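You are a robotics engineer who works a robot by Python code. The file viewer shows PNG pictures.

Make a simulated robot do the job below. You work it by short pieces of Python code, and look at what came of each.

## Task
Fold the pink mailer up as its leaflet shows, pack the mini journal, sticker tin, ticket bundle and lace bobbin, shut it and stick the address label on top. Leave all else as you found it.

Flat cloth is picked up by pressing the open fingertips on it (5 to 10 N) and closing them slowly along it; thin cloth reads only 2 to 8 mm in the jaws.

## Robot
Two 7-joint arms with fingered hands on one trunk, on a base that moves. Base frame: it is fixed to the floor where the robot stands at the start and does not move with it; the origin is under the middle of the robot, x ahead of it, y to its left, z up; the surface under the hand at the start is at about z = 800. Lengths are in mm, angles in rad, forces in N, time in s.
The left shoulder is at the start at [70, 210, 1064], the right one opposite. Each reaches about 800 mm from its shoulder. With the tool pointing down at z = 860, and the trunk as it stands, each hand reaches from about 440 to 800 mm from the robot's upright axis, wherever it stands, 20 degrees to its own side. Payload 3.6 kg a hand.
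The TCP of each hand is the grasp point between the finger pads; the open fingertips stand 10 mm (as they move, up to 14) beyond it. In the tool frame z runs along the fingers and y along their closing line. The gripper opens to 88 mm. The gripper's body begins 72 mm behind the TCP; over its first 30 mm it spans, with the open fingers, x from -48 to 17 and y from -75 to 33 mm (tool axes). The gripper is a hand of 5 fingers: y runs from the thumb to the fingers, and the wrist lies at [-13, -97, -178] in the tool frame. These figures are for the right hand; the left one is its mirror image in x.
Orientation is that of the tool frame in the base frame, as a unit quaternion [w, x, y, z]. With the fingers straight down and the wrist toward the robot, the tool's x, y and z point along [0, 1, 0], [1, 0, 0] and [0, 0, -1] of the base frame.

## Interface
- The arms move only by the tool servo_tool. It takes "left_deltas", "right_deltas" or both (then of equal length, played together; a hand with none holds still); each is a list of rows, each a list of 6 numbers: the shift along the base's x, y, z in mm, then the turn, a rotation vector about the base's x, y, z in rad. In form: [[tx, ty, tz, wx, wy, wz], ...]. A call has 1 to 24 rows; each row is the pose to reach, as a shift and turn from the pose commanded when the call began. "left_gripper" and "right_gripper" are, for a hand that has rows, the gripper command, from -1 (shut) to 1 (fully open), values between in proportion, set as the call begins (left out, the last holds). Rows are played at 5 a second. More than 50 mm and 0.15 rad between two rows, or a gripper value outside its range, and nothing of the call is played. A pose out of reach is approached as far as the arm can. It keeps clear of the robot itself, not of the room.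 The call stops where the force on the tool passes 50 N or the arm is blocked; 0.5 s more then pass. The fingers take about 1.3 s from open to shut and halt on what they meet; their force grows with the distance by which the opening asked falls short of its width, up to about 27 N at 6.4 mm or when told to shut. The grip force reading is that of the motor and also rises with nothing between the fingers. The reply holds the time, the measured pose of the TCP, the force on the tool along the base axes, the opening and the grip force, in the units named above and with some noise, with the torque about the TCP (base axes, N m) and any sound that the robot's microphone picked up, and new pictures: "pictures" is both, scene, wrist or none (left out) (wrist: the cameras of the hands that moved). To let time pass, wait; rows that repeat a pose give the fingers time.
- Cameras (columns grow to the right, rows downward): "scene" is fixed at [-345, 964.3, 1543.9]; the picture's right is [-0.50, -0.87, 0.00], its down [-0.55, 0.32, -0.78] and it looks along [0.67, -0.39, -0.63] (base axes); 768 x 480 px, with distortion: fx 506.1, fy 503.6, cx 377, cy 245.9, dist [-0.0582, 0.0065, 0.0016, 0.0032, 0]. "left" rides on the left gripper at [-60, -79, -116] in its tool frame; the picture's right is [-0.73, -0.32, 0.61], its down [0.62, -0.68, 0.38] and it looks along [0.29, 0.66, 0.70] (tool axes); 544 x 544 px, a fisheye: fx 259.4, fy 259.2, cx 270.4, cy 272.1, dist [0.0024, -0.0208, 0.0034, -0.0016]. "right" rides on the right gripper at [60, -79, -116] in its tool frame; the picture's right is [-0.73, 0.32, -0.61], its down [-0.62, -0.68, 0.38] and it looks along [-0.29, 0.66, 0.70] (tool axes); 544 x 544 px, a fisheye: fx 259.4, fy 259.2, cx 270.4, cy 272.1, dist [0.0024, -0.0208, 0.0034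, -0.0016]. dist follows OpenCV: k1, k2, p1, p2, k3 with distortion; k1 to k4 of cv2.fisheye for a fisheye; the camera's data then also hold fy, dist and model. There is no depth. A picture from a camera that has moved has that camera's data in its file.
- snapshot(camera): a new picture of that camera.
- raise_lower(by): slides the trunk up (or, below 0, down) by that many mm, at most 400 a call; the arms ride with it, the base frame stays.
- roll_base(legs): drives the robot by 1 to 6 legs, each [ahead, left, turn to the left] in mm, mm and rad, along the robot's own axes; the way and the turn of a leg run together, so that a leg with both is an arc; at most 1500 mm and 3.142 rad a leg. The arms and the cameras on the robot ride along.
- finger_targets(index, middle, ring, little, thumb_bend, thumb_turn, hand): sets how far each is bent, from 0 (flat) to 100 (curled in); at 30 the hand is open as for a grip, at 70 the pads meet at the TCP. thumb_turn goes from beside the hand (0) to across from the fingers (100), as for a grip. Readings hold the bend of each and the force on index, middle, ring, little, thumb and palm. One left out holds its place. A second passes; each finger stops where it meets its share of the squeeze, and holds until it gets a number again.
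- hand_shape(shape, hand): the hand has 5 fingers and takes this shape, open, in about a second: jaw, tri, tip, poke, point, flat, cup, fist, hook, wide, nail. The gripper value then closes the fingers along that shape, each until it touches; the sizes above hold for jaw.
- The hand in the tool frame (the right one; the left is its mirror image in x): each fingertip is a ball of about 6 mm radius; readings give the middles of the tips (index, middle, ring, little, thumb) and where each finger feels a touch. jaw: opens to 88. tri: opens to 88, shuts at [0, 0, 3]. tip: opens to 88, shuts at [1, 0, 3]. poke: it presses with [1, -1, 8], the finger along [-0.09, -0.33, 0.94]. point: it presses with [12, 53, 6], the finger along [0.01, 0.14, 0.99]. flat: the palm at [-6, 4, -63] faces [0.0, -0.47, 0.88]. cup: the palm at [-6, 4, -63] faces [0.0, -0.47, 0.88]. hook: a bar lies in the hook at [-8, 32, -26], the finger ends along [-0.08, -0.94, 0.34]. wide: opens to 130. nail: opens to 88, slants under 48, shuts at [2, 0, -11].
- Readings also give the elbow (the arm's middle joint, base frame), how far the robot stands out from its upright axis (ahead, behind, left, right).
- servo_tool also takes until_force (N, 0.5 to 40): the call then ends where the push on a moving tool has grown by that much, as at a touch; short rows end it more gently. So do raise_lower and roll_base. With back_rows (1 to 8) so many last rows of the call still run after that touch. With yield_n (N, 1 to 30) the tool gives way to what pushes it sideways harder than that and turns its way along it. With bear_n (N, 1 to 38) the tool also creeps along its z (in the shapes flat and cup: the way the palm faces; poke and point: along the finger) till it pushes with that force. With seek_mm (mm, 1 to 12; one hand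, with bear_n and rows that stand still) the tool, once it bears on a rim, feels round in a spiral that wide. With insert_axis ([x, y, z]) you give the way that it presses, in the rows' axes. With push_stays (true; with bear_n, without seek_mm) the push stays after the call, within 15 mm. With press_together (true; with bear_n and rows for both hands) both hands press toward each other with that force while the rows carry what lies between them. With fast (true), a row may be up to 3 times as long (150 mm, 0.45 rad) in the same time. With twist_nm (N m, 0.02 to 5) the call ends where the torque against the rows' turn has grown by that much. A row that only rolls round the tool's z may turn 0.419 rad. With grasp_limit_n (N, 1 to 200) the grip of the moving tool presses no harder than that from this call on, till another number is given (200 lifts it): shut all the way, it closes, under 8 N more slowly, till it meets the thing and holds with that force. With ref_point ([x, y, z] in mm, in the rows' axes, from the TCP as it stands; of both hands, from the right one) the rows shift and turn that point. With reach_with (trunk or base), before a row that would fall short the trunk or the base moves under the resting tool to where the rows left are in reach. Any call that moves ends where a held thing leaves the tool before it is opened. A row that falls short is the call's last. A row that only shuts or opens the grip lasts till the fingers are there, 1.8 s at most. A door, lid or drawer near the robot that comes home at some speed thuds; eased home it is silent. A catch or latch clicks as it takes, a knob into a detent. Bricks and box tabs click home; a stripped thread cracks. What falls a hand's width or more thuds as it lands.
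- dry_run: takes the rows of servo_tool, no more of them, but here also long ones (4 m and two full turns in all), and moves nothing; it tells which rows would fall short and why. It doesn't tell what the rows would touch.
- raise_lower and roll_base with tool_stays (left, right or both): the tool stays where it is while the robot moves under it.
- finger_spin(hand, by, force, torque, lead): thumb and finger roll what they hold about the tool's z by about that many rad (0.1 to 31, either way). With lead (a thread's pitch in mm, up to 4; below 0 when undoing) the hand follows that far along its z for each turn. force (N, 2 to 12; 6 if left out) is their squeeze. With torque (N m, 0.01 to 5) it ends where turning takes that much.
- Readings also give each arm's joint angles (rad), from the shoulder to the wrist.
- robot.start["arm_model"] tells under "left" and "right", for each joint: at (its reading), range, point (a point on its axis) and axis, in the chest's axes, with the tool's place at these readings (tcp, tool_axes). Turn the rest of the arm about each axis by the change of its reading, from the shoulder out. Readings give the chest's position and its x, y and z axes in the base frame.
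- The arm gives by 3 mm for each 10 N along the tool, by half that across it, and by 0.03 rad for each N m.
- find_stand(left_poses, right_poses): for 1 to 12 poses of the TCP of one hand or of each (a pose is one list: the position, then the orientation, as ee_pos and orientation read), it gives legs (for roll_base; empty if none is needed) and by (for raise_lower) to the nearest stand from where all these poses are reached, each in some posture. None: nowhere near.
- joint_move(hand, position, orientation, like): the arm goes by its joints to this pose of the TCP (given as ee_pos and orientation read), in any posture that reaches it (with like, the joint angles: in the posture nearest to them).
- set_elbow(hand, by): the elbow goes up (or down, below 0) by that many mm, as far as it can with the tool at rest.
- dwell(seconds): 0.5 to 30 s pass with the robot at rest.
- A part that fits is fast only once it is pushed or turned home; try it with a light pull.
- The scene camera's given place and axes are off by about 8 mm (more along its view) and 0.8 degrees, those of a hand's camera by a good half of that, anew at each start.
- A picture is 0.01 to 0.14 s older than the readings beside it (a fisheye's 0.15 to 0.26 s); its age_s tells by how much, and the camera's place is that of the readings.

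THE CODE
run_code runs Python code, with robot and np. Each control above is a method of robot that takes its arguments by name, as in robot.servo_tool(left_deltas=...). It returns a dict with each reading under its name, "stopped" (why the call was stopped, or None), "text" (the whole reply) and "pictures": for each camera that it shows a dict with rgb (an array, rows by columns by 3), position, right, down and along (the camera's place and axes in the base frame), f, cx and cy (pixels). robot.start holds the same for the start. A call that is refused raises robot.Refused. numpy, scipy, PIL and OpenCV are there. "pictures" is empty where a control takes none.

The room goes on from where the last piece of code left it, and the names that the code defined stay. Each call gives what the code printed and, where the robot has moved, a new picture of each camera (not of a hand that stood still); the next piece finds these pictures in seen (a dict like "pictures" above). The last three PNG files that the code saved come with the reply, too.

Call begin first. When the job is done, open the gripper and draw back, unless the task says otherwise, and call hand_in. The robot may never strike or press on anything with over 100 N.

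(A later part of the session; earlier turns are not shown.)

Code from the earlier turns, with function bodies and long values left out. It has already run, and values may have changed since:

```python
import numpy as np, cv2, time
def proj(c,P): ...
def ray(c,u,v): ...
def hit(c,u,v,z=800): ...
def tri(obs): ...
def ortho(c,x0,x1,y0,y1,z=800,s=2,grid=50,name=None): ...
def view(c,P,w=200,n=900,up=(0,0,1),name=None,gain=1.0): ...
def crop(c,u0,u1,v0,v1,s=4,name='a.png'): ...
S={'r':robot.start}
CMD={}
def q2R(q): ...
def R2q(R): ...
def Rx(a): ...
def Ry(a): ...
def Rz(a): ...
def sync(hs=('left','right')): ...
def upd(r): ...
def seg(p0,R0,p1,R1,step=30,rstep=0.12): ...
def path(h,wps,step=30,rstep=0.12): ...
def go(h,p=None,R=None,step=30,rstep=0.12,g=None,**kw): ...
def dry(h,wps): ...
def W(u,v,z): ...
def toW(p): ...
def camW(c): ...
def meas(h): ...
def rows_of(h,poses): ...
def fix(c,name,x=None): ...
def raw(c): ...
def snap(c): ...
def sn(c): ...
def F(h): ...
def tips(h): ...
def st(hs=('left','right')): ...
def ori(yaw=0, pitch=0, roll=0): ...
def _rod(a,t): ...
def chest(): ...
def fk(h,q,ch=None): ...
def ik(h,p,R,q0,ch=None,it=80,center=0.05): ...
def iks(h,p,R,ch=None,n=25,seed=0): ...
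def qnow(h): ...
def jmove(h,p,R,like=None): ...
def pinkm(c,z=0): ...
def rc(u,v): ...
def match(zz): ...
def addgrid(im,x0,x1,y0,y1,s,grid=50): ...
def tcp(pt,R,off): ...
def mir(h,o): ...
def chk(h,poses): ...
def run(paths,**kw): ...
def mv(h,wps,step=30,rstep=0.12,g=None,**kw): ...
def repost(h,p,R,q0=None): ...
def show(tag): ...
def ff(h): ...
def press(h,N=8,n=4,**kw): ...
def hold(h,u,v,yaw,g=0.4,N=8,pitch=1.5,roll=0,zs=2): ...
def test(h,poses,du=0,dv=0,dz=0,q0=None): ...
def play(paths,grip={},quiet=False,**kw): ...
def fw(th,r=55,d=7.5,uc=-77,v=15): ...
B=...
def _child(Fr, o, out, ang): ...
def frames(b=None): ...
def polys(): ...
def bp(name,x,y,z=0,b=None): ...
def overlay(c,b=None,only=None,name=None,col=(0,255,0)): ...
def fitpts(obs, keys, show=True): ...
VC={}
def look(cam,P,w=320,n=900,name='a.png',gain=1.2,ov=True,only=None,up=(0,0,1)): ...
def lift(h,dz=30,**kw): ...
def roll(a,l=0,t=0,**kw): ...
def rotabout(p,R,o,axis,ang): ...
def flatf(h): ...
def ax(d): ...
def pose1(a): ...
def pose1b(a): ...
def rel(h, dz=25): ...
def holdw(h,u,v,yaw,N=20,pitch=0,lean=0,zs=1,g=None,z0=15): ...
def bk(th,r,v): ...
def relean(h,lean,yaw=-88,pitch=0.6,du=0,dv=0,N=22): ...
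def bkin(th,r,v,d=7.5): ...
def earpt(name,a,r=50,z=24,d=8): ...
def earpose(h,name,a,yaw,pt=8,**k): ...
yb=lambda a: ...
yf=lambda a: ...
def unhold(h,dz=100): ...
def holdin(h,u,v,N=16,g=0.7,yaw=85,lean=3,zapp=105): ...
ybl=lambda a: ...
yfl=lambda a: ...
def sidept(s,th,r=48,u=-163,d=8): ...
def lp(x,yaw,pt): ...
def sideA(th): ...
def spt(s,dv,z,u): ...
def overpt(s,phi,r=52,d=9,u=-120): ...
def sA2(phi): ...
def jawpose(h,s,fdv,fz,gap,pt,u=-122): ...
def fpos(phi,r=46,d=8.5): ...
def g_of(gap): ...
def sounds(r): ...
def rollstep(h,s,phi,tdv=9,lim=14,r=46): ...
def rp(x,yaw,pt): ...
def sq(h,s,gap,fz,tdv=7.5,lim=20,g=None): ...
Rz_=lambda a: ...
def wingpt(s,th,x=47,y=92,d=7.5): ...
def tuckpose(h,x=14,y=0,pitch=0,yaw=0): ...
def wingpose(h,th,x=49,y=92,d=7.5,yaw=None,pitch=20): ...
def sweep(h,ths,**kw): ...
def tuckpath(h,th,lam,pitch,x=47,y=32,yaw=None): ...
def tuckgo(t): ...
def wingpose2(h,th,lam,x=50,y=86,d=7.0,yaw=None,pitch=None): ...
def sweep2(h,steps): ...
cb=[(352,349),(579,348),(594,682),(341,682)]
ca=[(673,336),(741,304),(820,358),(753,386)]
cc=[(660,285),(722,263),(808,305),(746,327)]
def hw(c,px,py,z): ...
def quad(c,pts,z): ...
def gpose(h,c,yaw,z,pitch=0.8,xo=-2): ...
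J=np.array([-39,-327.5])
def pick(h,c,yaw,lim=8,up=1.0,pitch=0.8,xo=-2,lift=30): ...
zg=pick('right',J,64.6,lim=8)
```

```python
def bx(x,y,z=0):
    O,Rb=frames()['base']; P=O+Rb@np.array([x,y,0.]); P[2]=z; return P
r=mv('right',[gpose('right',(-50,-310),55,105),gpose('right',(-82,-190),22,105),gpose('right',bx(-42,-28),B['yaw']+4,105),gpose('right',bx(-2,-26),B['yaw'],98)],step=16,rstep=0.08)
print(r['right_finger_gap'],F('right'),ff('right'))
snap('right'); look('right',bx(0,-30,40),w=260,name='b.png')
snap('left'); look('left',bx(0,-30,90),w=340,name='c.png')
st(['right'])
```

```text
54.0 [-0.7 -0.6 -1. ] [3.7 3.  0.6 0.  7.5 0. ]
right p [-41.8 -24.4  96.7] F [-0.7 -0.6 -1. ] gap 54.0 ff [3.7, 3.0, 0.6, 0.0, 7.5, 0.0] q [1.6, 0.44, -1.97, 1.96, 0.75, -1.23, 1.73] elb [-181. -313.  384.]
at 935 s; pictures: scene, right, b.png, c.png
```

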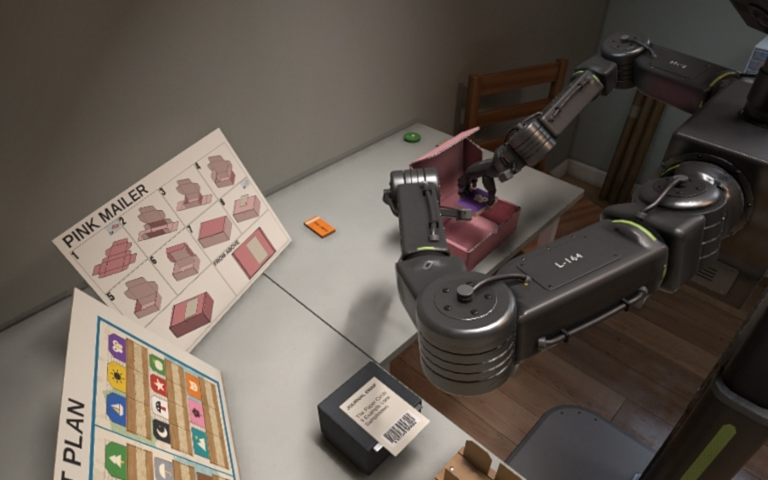

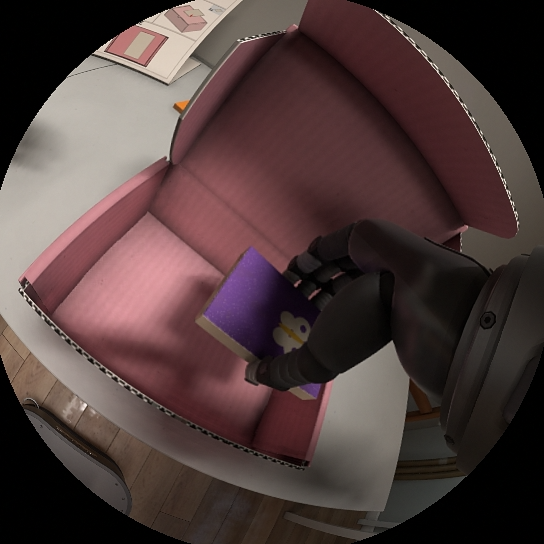

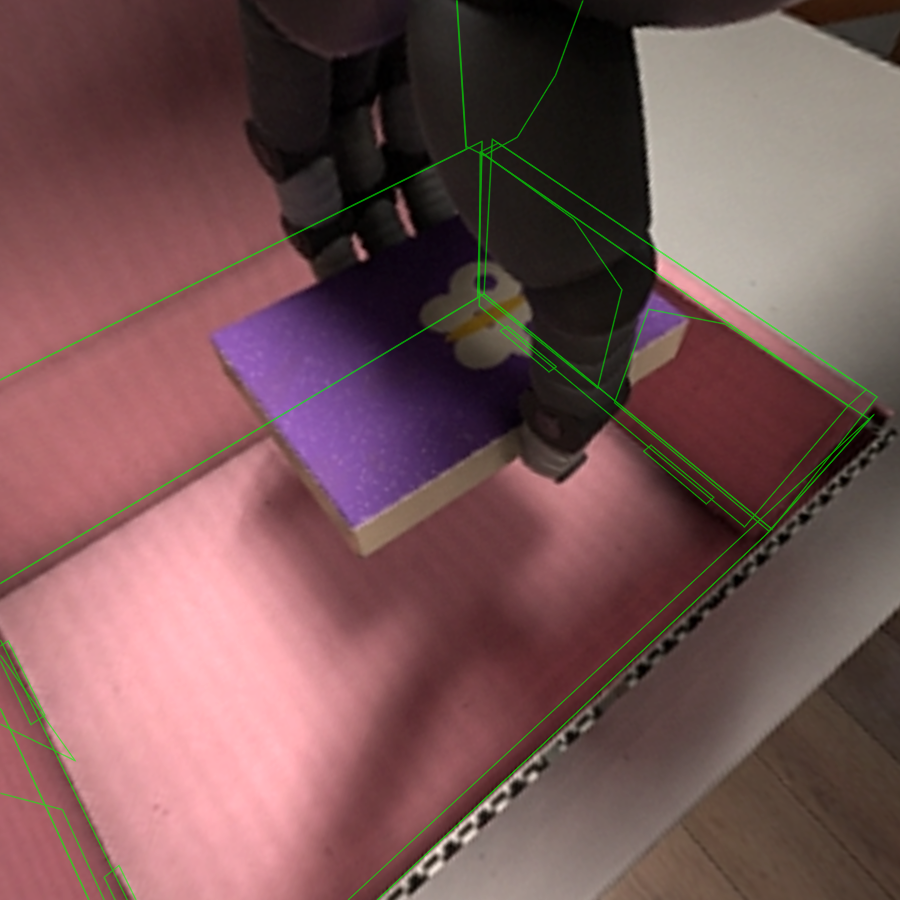

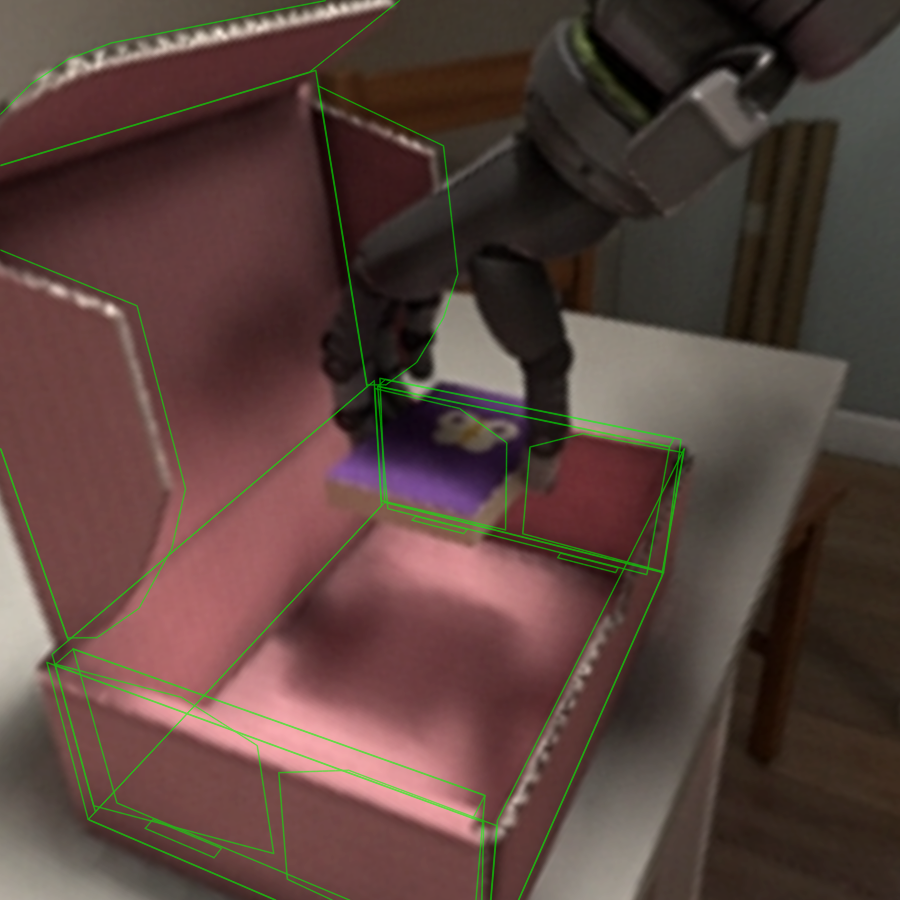

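```python
def place(h,x,y,zexp,gap,yout,yaw=None,zout=98):
    yaw=B['yaw'] if yaw is None else yaw
    r=mv(h,[gpose(h,bx(x,yout),yaw,zexp+22),gpose(h,bx(x,y),yaw,zexp+10)],step=10)
    print('low',F(h),ff(h),r[h+'_finger_gap'])
    p,R=gpose(h,bx(x,y),yaw,zexp-6)
    r=go(h,p,step=2,until_force=1.6)
    print('down',meas(h)[0],F(h),ff(h))
    sync([h]); p,R=CMD[h]
    r=play({h:[(p,R)]*5},grip={h:g_of(gap)},grasp_limit_n=20)
    print('open',r[h+'_finger_gap'],F(h),ff(h))
    rel(h,22)
    mv(h,[gpose(h,bx(x,yout),yaw,meas(h)[0][2]+10),gpose(h,bx(x-2,yout),yaw,zout)],step=12)
place('right',0,-36,zg+3,70,-26)
snap('right'); look('right',bx(0,-30,20),w=260,name='b.png')
snap('left'); look('left',bx(0,-30,60),w=340,name='c.png')
st(['right'])
```

```text
low [-0.5  0.5 -0.2] [3.8 3.  0.6 0.  7.2 0. ] 54.0
down [-37.3 -35.2  13.6] [-0.4 -0.1 -0.1] [4.2 2.5 0.9 0.  7.6 0. ]
open 71.3 [-0.2  1.2  0. ] [0.  0.  0.  0.  0.  0.1]
right p [-40.1 -25.   98.4] F [-0.7 -0.   0.5] gap 71.3 ff [0.1, 0.0, 0.0, 0.0, 0.0, 0.0] q [1.62, 0.44, -1.96, 1.96, 0.76, -1.23, 1.72] elb [-182. -316.  380.]
at 944 s; pictures: scene, right, b.png, c.png
```

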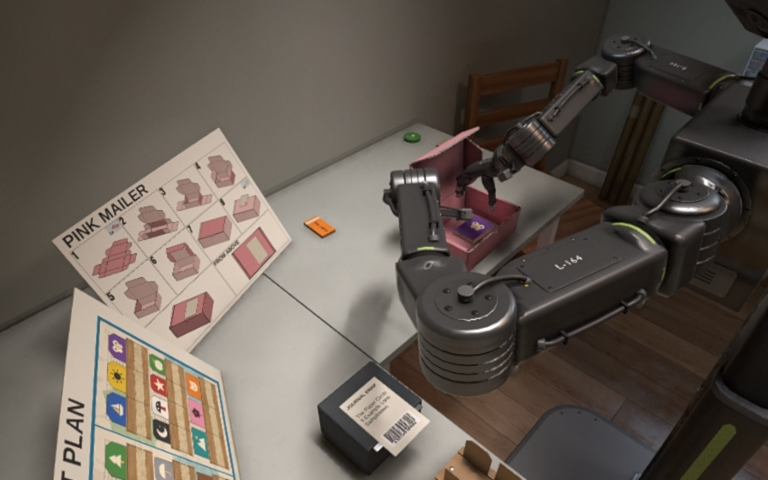

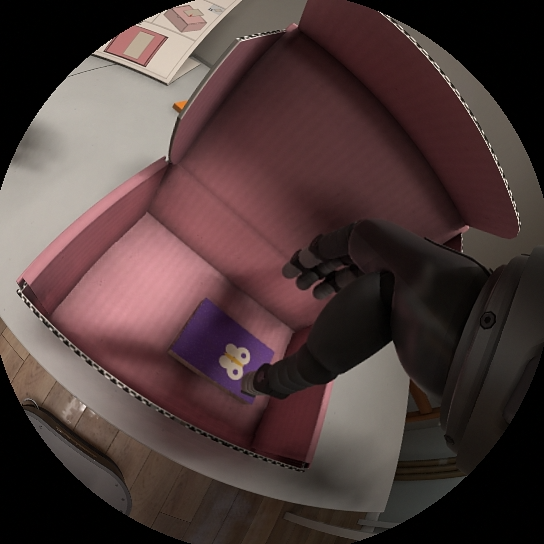

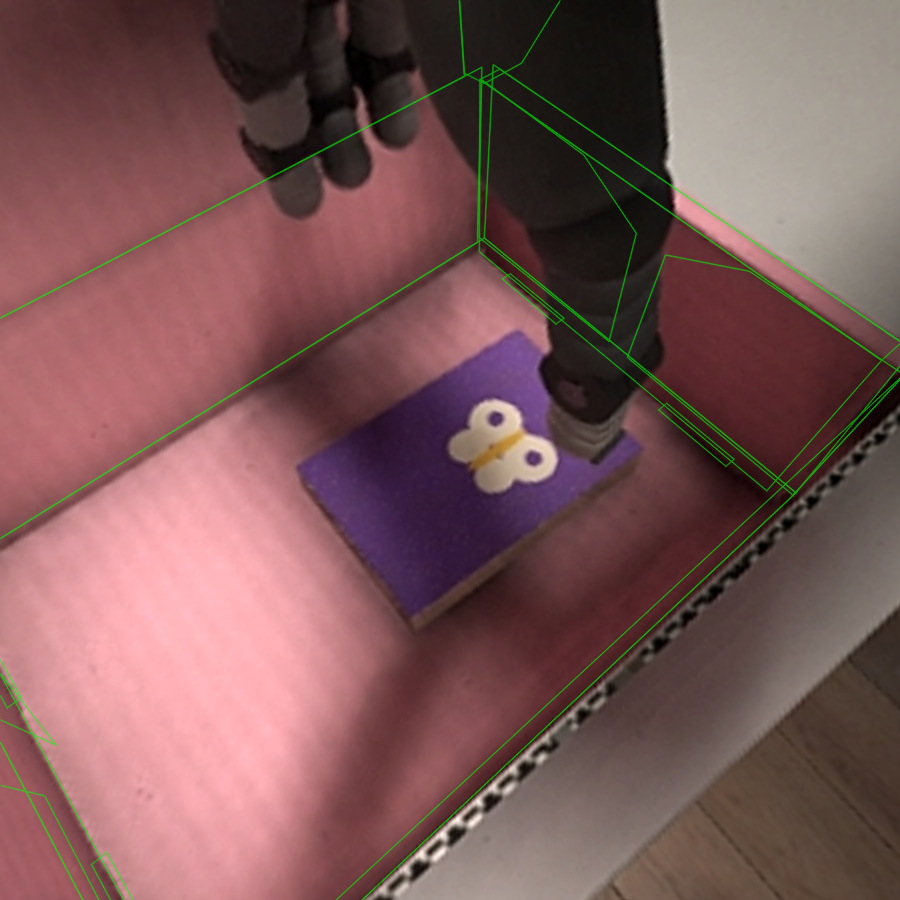

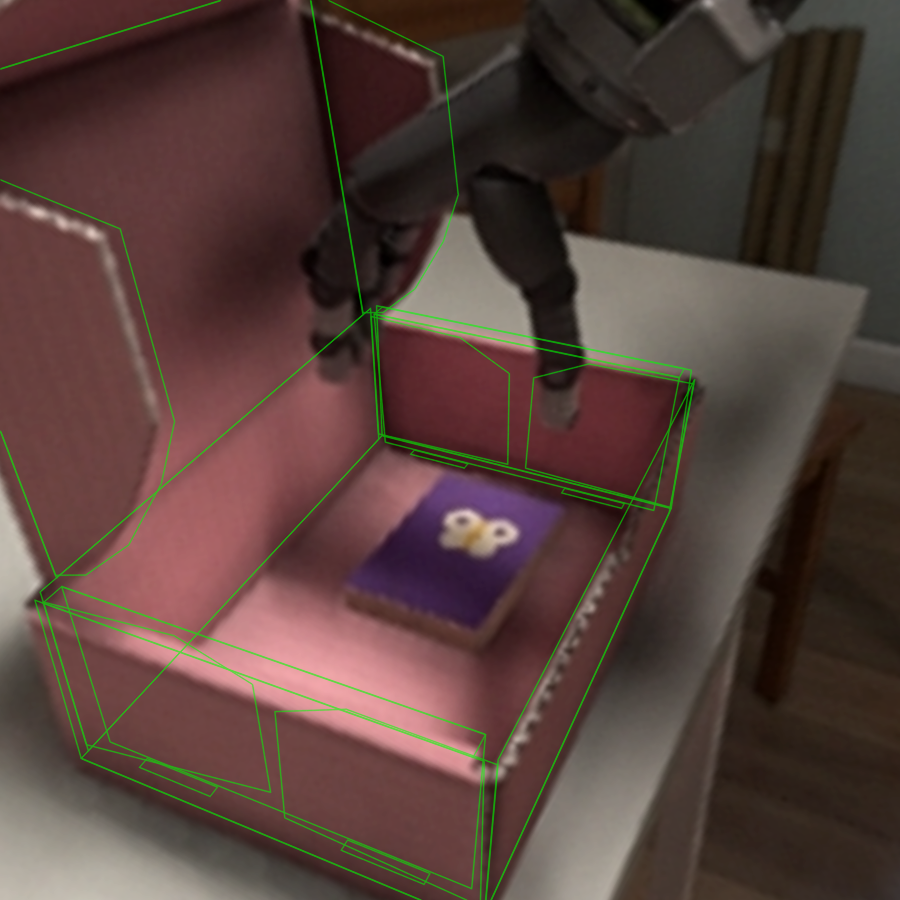

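```python
mv('right',[gpose('right',bx(-46,-28),B['yaw']+4,105),gpose('right',(-82,-190),22,115)],step=20)
snap('right'); snap('left'); 
look('right',[-200,-150,-500],w=1100,name='a.png',ov=False,gain=1.8)
look('left',[-200,150,-500],w=1100,name='c.png',ov=False,gain=1.8)
mv('right',[([20,-270,160],ori(15,10)),([170,-290,170],ori(5,20))],step=30)
snap('right'); look('right',[325,-320,5],w=280,name='b.png',ov=False)
st(); print(S['r']['stands out'],S['r']['chest position'])
```

```text
left p [-90.6 231.2 168.4] F [ 0.6 -0.3 -0.9] gap 80.2 ff [0.0, 0.1, 0.1, 0.0, 0.0, 0.1] q [1.37, 1.38, -1.49, 2.16, 1.55, -0.77, -0.12] elb [-383.  506.  363.]
right p [ 170.5 -288.5  169.1] F [ 0.8 -0.1  0.2] gap 71.3 ff [0.0, 0.0, 0.0, 0.0, 0.1, 0.1] q [1.69, 0.82, -2.01, 1.34, 0.88, -0.43, 1.02] elb [-241. -415.  393.]
[764.0, 267.0, 573.0, 489.0] [-115.4, 193.7, 1178.8]
at 950 s; pictures: scene, right, a.png, c.png, b.png
```

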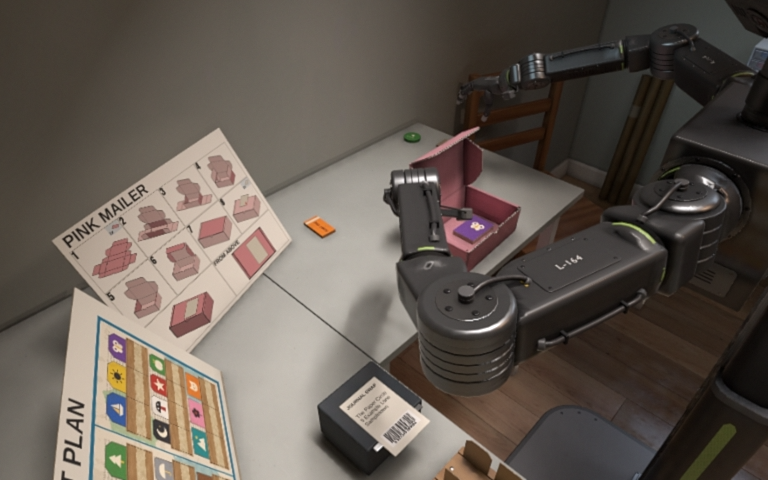

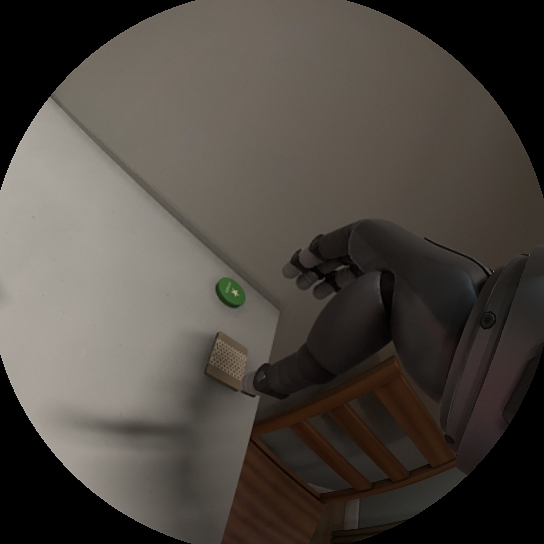

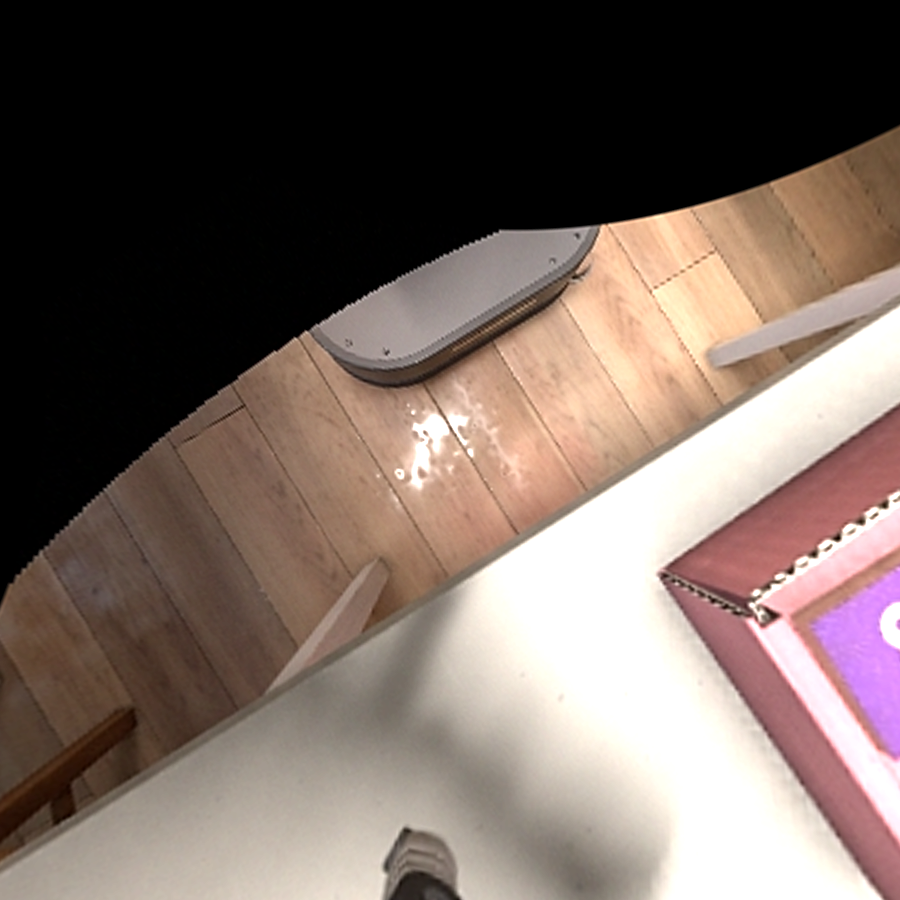

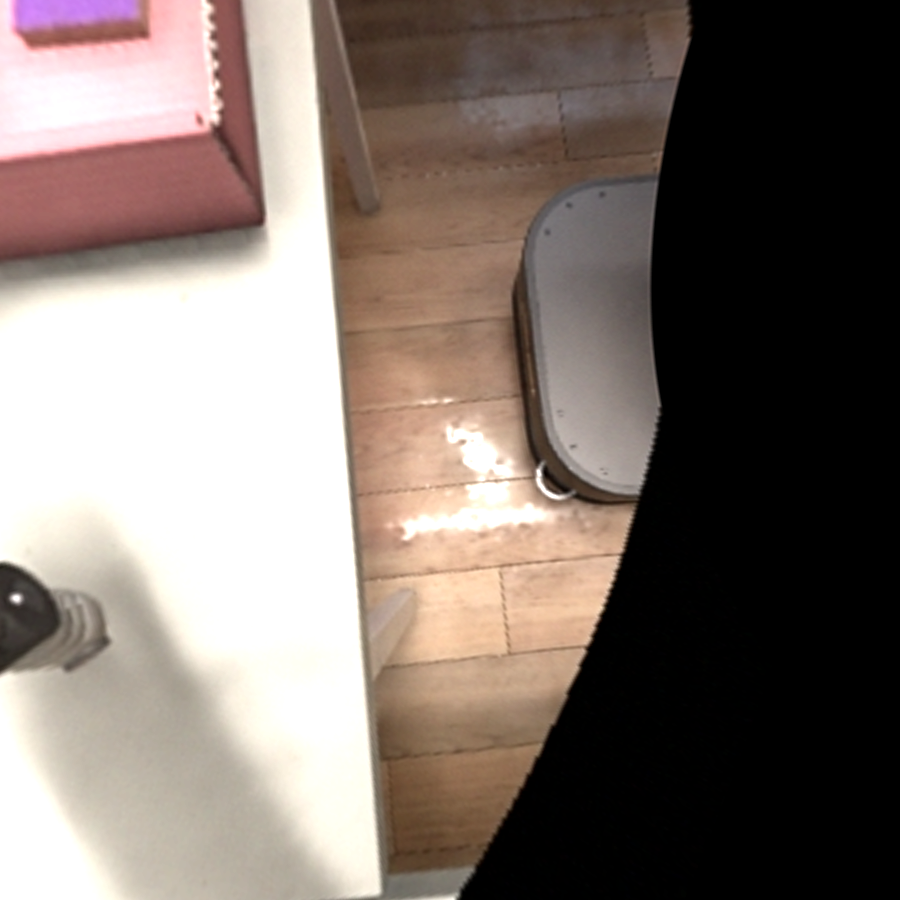

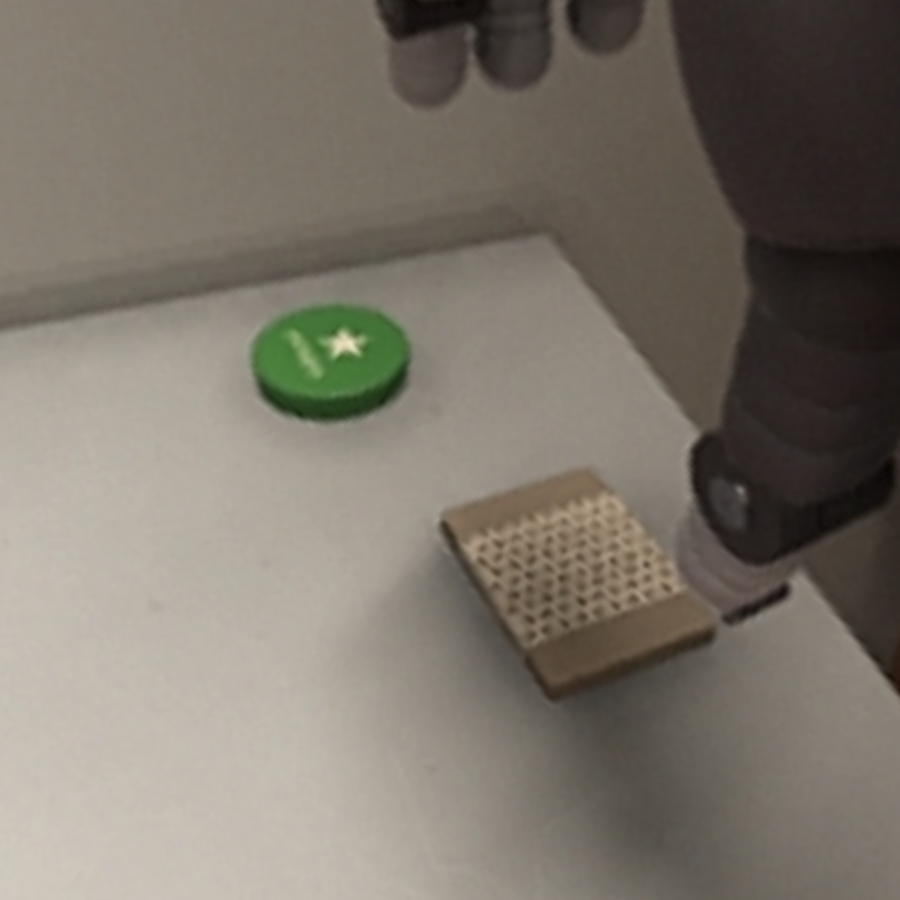

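```python
print('legs',hw(VC['a'],383,562,-800),hw(VC['a'],711,358,-800),hw(VC['c'],370,208,-800),hw(VC['c'],412,595,-800),'chair',hw(VC['a'],132,715,-800))
print('base',[hw(VC['c'],*p,-620).round() for p in [(640,178),(523,280),(545,450),(630,495)]],[hw(VC['c'],*p,-780).round() for p in [(514,300),(532,460)]])
print('ring',hw(VC['c'],555,480,-800),hw(VC['a'],577,278,-800),tri([(VC['c'],555,480),(VC['a'],577,278)]))
print('tin',[hw(VC['b'],*p,11).round(1) for p in [(252,358),(410,350),(330,305),(332,402)]],hw(VC['b'],333,418,0))
quad(VC['b'],[(440,515),(590,468),(716,625),(553,686)],6); print(hw(VC['b'],555,699,0))
print('table corner',hw(VC['b'],548,235,0),hw(VC['b'],0,330,0))
TIN=np.array([372,-290.])
for du,dv,dz in [(170,0,-60),(200,0,-60),(200,-30,-100),(230,0,-60)]:
    test('right',[gpose('right',TIN,0,10),gpose('right',TIN,-15,10),gpose('right',TIN,-15,120)],du=du,dv=dv,dz=dz)
```

```text
legs [-100.5 -346.4 -800. ] [-100.7  321.5 -800. ] [-105.6 -341.2 -800. ] [-119.2  341.5 -800. ] chair [-104.9 -849.  -800. ]
base [array([-527., -249., -620.]), array([-334., -106., -620.]), array([-336.,  147., -620.]), array([-446.,  222., -620.])] [array([-340., -137., -780.]), array([-338.,  141., -780.])]
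ring [-375.8  176.5 -800. ] [-341.2  198.2 -800. ] (array([-349.3,  180.3, -742.7]), [16.424508859294903, 16.424508859294846])
tin [array([ 384.1, -269.9,   11. ]), array([ 372.1, -321.4,   11. ]), array([ 407.5, -302.4,   11. ]), array([ 352.3, -289.5,   11. ])] [ 358.  -290.6    0. ]
z 6 centre [ 264.7 -336.2    6. ] len [50.2, 69.5, 48.9, 69.4] dir [-83.3, -174.7, 96.6, 6.4]
[ 227.7 -316.5    0. ]
table corner [ 447.  -401.7    0. ] [ 445.2 -188.9    0. ]
right 170 0 -60 
   [1.26 0.40 -1.23 0.52 1.15 -0.77 0.14] e0 m0.49 elb[-16, -302, 237]
   [1.27 0.38 -1.30 0.58 0.93 -0.84 0.60] e0 m0.54 elb[-14, -297, 238]
   [1.52 0.49 -1.52 0.78 1.13 -1.00 0.67] e0 m0.41 elb[-14, -328, 304]
right 200 0 -60 
   [1.22 0.59 -1.32 0.90 1.07 -0.81 0.40] e0 m0.60 elb[-11, -356, 233]
   [1.26 0.56 -1.42 0.93 0.90 -0.90 0.82] e0 m0.51 elb[-5, -348, 240]
   [1.57 0.63 -1.65 1.06 1.13 -1.01 0.84] e0 m0.40 elb[-4, -367, 316]
right 200 -30 -100 
   [1.33 0.60 -1.42 1.01 1.08 -0.88 0.53] e0 m0.53 elb[-5, -388, 218]
   [1.40 0.56 -1.56 1.02 0.97 -0.97 0.93] e0 m0.45 elb[3, -378, 231]
   [1.70 0.58 -1.76 1.08 1.22 -1.05 0.89] e0 m0.36 elb[2, -384, 308]
right 230 0 -60 
   [1.21 0.72 -1.36 1.14 1.00 -0.84 0.56] e0 m0.58 elb[-2, -389, 235]
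   [1.27 0.69 -1.49 1.16 0.86 -0.94 0.97] e0 m0.48 elb[7, -381, 246]
   [1.62 0.74 -1.72 1.27 1.11 -1.03 0.96] e0 m0.38 elb[8, -394, 325]
at 950 s; pictures: none, as the robot has not moved
```

```python
mv('right',[([140,-290,175],ori(0,2))],step=25,g=g_of(72))
upd(robot.raise_lower(by=-45)); sync()
roll(190,-5,0)
TIN=np.array([379,-296.])
mv('right',[gpose('right',TIN,0,60)],step=20)
snap('right'); look('right',[TIN[0],TIN[1],8],w=200,name='b.png',ov=False)
st(); print(tips('right'))
```

```text
base [-351.4   -0.9] -0.4 None
left p [ 98.9 226.7 123.6] F [-0.5 -0.1 -0.6] gap 80.2 ff [0.0, 0.1, 0.0, 0.0, 0.0, 0.1] q [1.42, 1.38, -1.54, 2.16, 1.56, -0.76, -0.12] elb [-194.  503.  322.]
right p [ 378.2 -293.8   60.4] F [ 0.3 -0.2 -0.1] gap 72.4 ff [0.1, 0.1, 0.0, 0.0, 0.0, 0.0] q [1.57, 0.54, -2.01, 0.83, 1.62, -0.62, 0.41] elb [  -1. -347.  321.]
[[ 419.6 -289.4   58. ]
 [ 420.  -303.7   56.3]
 [ 420.5 -317.6   60.4]
 [ 420.5 -329.6   73.8]
 [ 335.3 -293.7   58.3]]
at 956 s; pictures: scene, right, left, b.png
```

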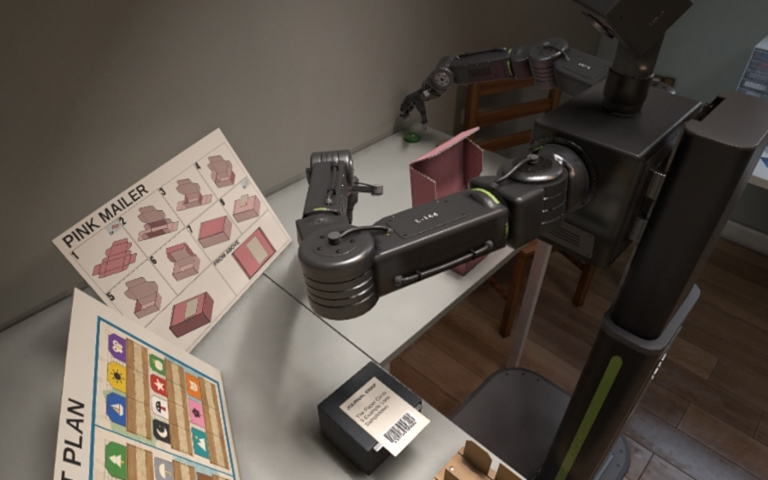

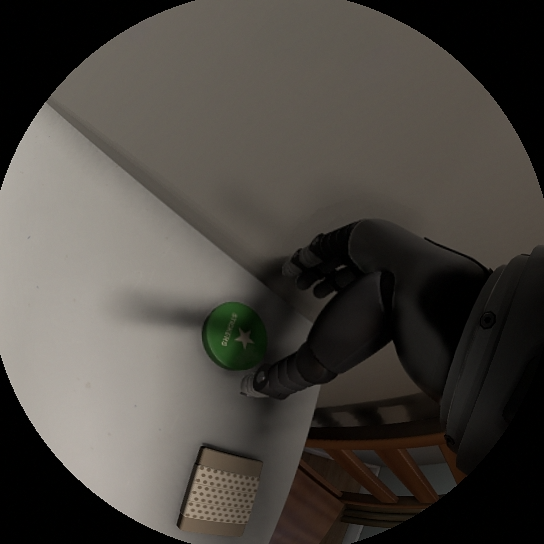

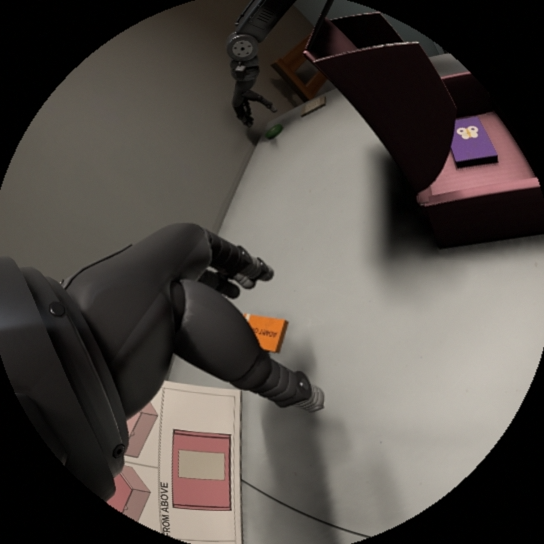

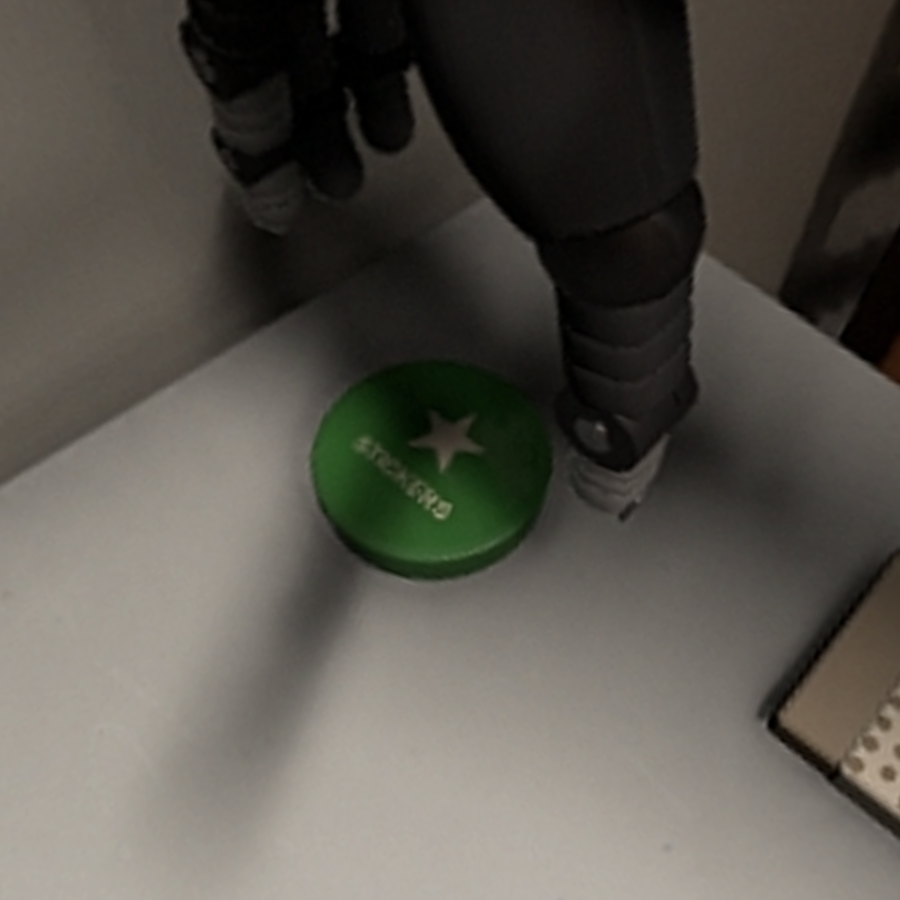

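```python
for z in [9,12]:
    Q=np.array([hw(VC['b'],*p,z) for p in [(311,460),(552,460),(432,360),(432,562)]]); print(z,Q.round(1),Q.mean(0),np.linalg.norm(Q[0]-Q[1]),np.linalg.norm(Q[2]-Q[3]))
print(hw(VC['b'],432,579,0))
Q=np.array([hw(VC['b'],*p,11) for p in [(311,460),(552,460),(432,360),(432,562)]]); TIN=Q.mean(0)[:2]; print(TIN)
mv('right',[gpose('right',TIN,0,26,xo=-1)],step=10)
zt=pick('right',TIN,0,lim=8,xo=-1)
snap('right'); look('right',meas('right')[0],w=200,name='b.png',ov=False,gain=1.8)
snap('left'); look('left',meas('right')[0],w=260,name='a.png',ov=False,gain=1.8)
```

```text
9 [[ 396.  -270.6    9. ]
 [ 361.8 -310.9    9. ]
 [ 400.8 -309.1    9. ]
 [ 359.7 -274.9    9. ]] [ 379.6 -291.4    9. ] 52.86219132323157 53.45633087977225
12 [[ 394.1 -269.7   12. ]
 [ 360.5 -309.3   12. ]
 [ 398.8 -307.5   12. ]
 [ 358.4 -273.9   12. ]] [ 378.  -290.1   12. ] 51.8873127099058 52.47049521127142
[ 360.2 -275.1    0. ]
[ 378.5 -290.5]
touch [ 379.2 -289.    10.2] [7.9 8.1 7.5] [0.1 0.2 0.1] [0.  0.  0.  0.1 0.3 0.1]
closed 45.8 [ 406.4 -283.6    7.5  406.6 -297.2    9.4  346.1 -288.2    8.2] [-0.4 -0.5  1. ] [4.2 2.8 0.5 0.1 7.5 0.1]
lifted 45.7 [-0.6  0.3 -0.4] [3.9 2.8 0.5 0.  7.4 0. ]
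at 966 s; pictures: scene, right, b.png, a.png
```

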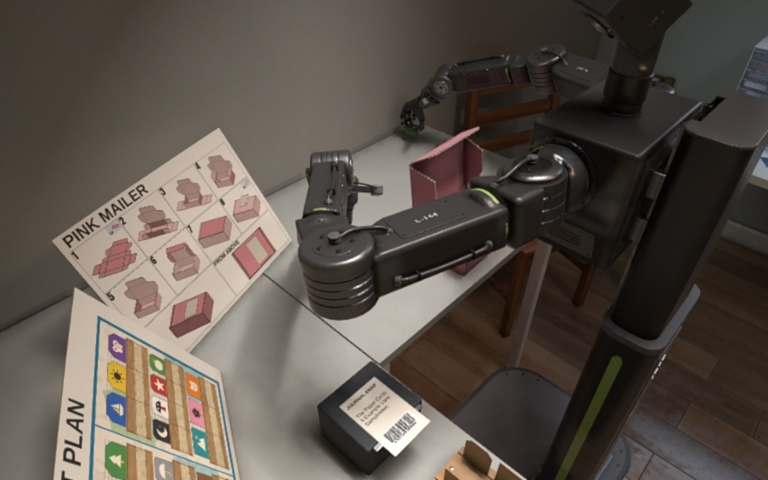

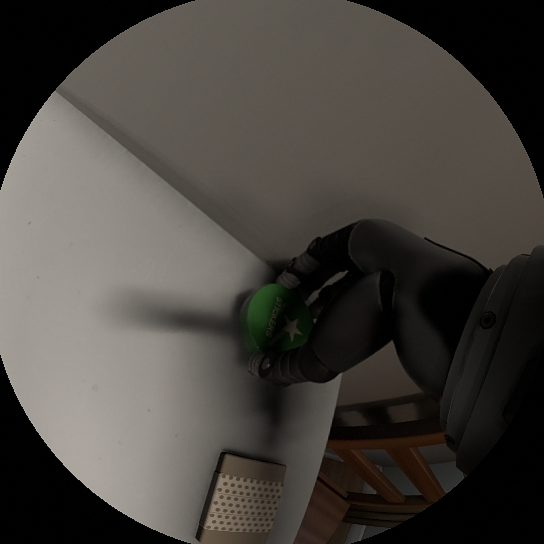

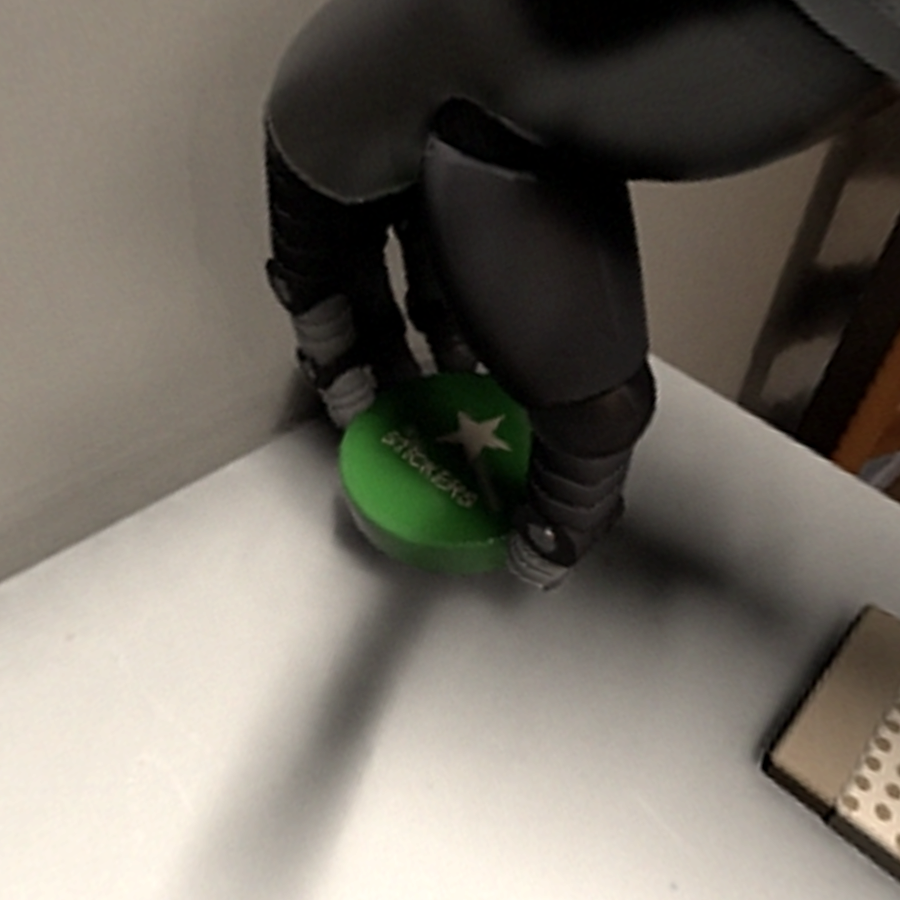

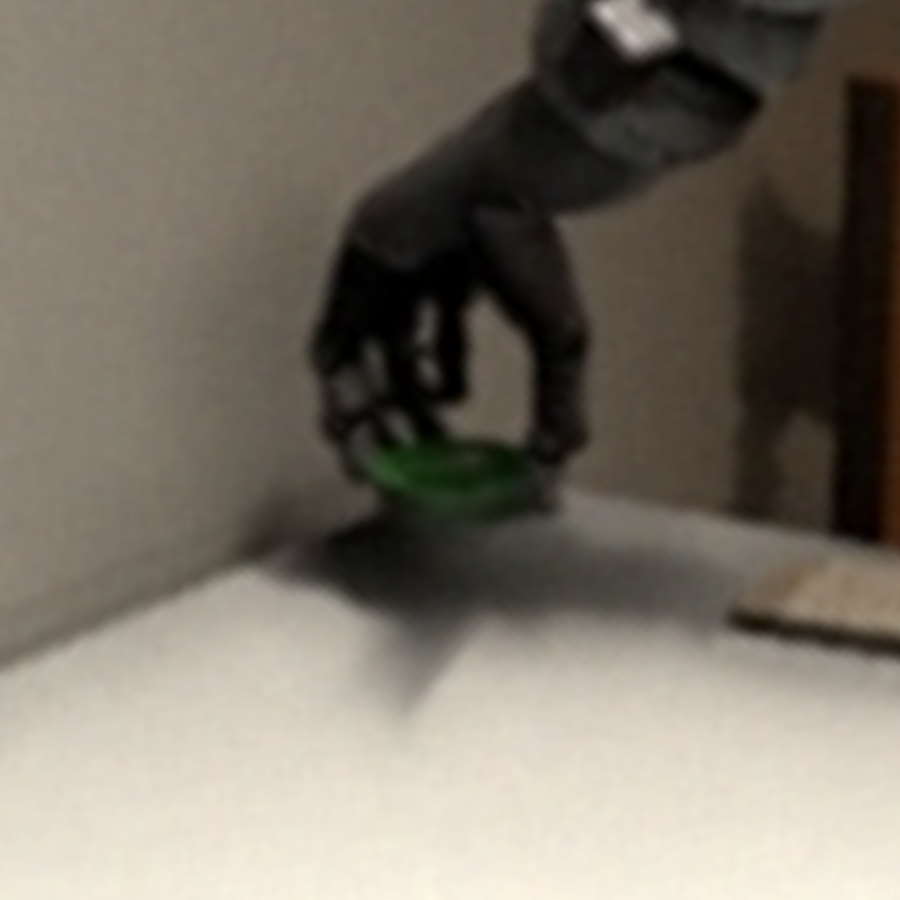

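```python
mv('right',[gpose('right',(330,-280),0,115,xo=-1)],step=16)
for i in range(2): upd(robot.hand_shape(shape='jaw',hand='left'))
sync(['left'])
mv('left',[([235,190,130],ori(-60,2))],step=25,g=g_of(64))
snap('left'); look('left',[238,207,5],w=200,name='b.png',ov=False)
look('left',[330,430,60],w=420,name='c.png',ov=False)
snap('scene'); look('scene',[238,300,60],w=600,name='a.png',ov=False)
st()
```

```text
left p [235.3 188.8 131.2] F [ 1.1  0.5 -0.7] gap 57.0 ff [0.1, 0.0, 0.1, 0.0, 0.1, 0.0] q [1.44, 0.89, -1.46, 1.5, 1.82, -0.96, -0.55] elb [-64. 428. 310.]
right p [ 327.2 -278.6  114.6] F [ 0.1  0.3 -0.5] gap 44.7 ff [3.6, 2.9, 1.5, 0.1, 7.7, 0.1] q [1.77, 0.73, -2.07, 1.3, 1.36, -0.72, 0.77] elb [ -37. -402.  370.]
at 971 s; pictures: scene, right, left, b.png, c.png, a.png
```

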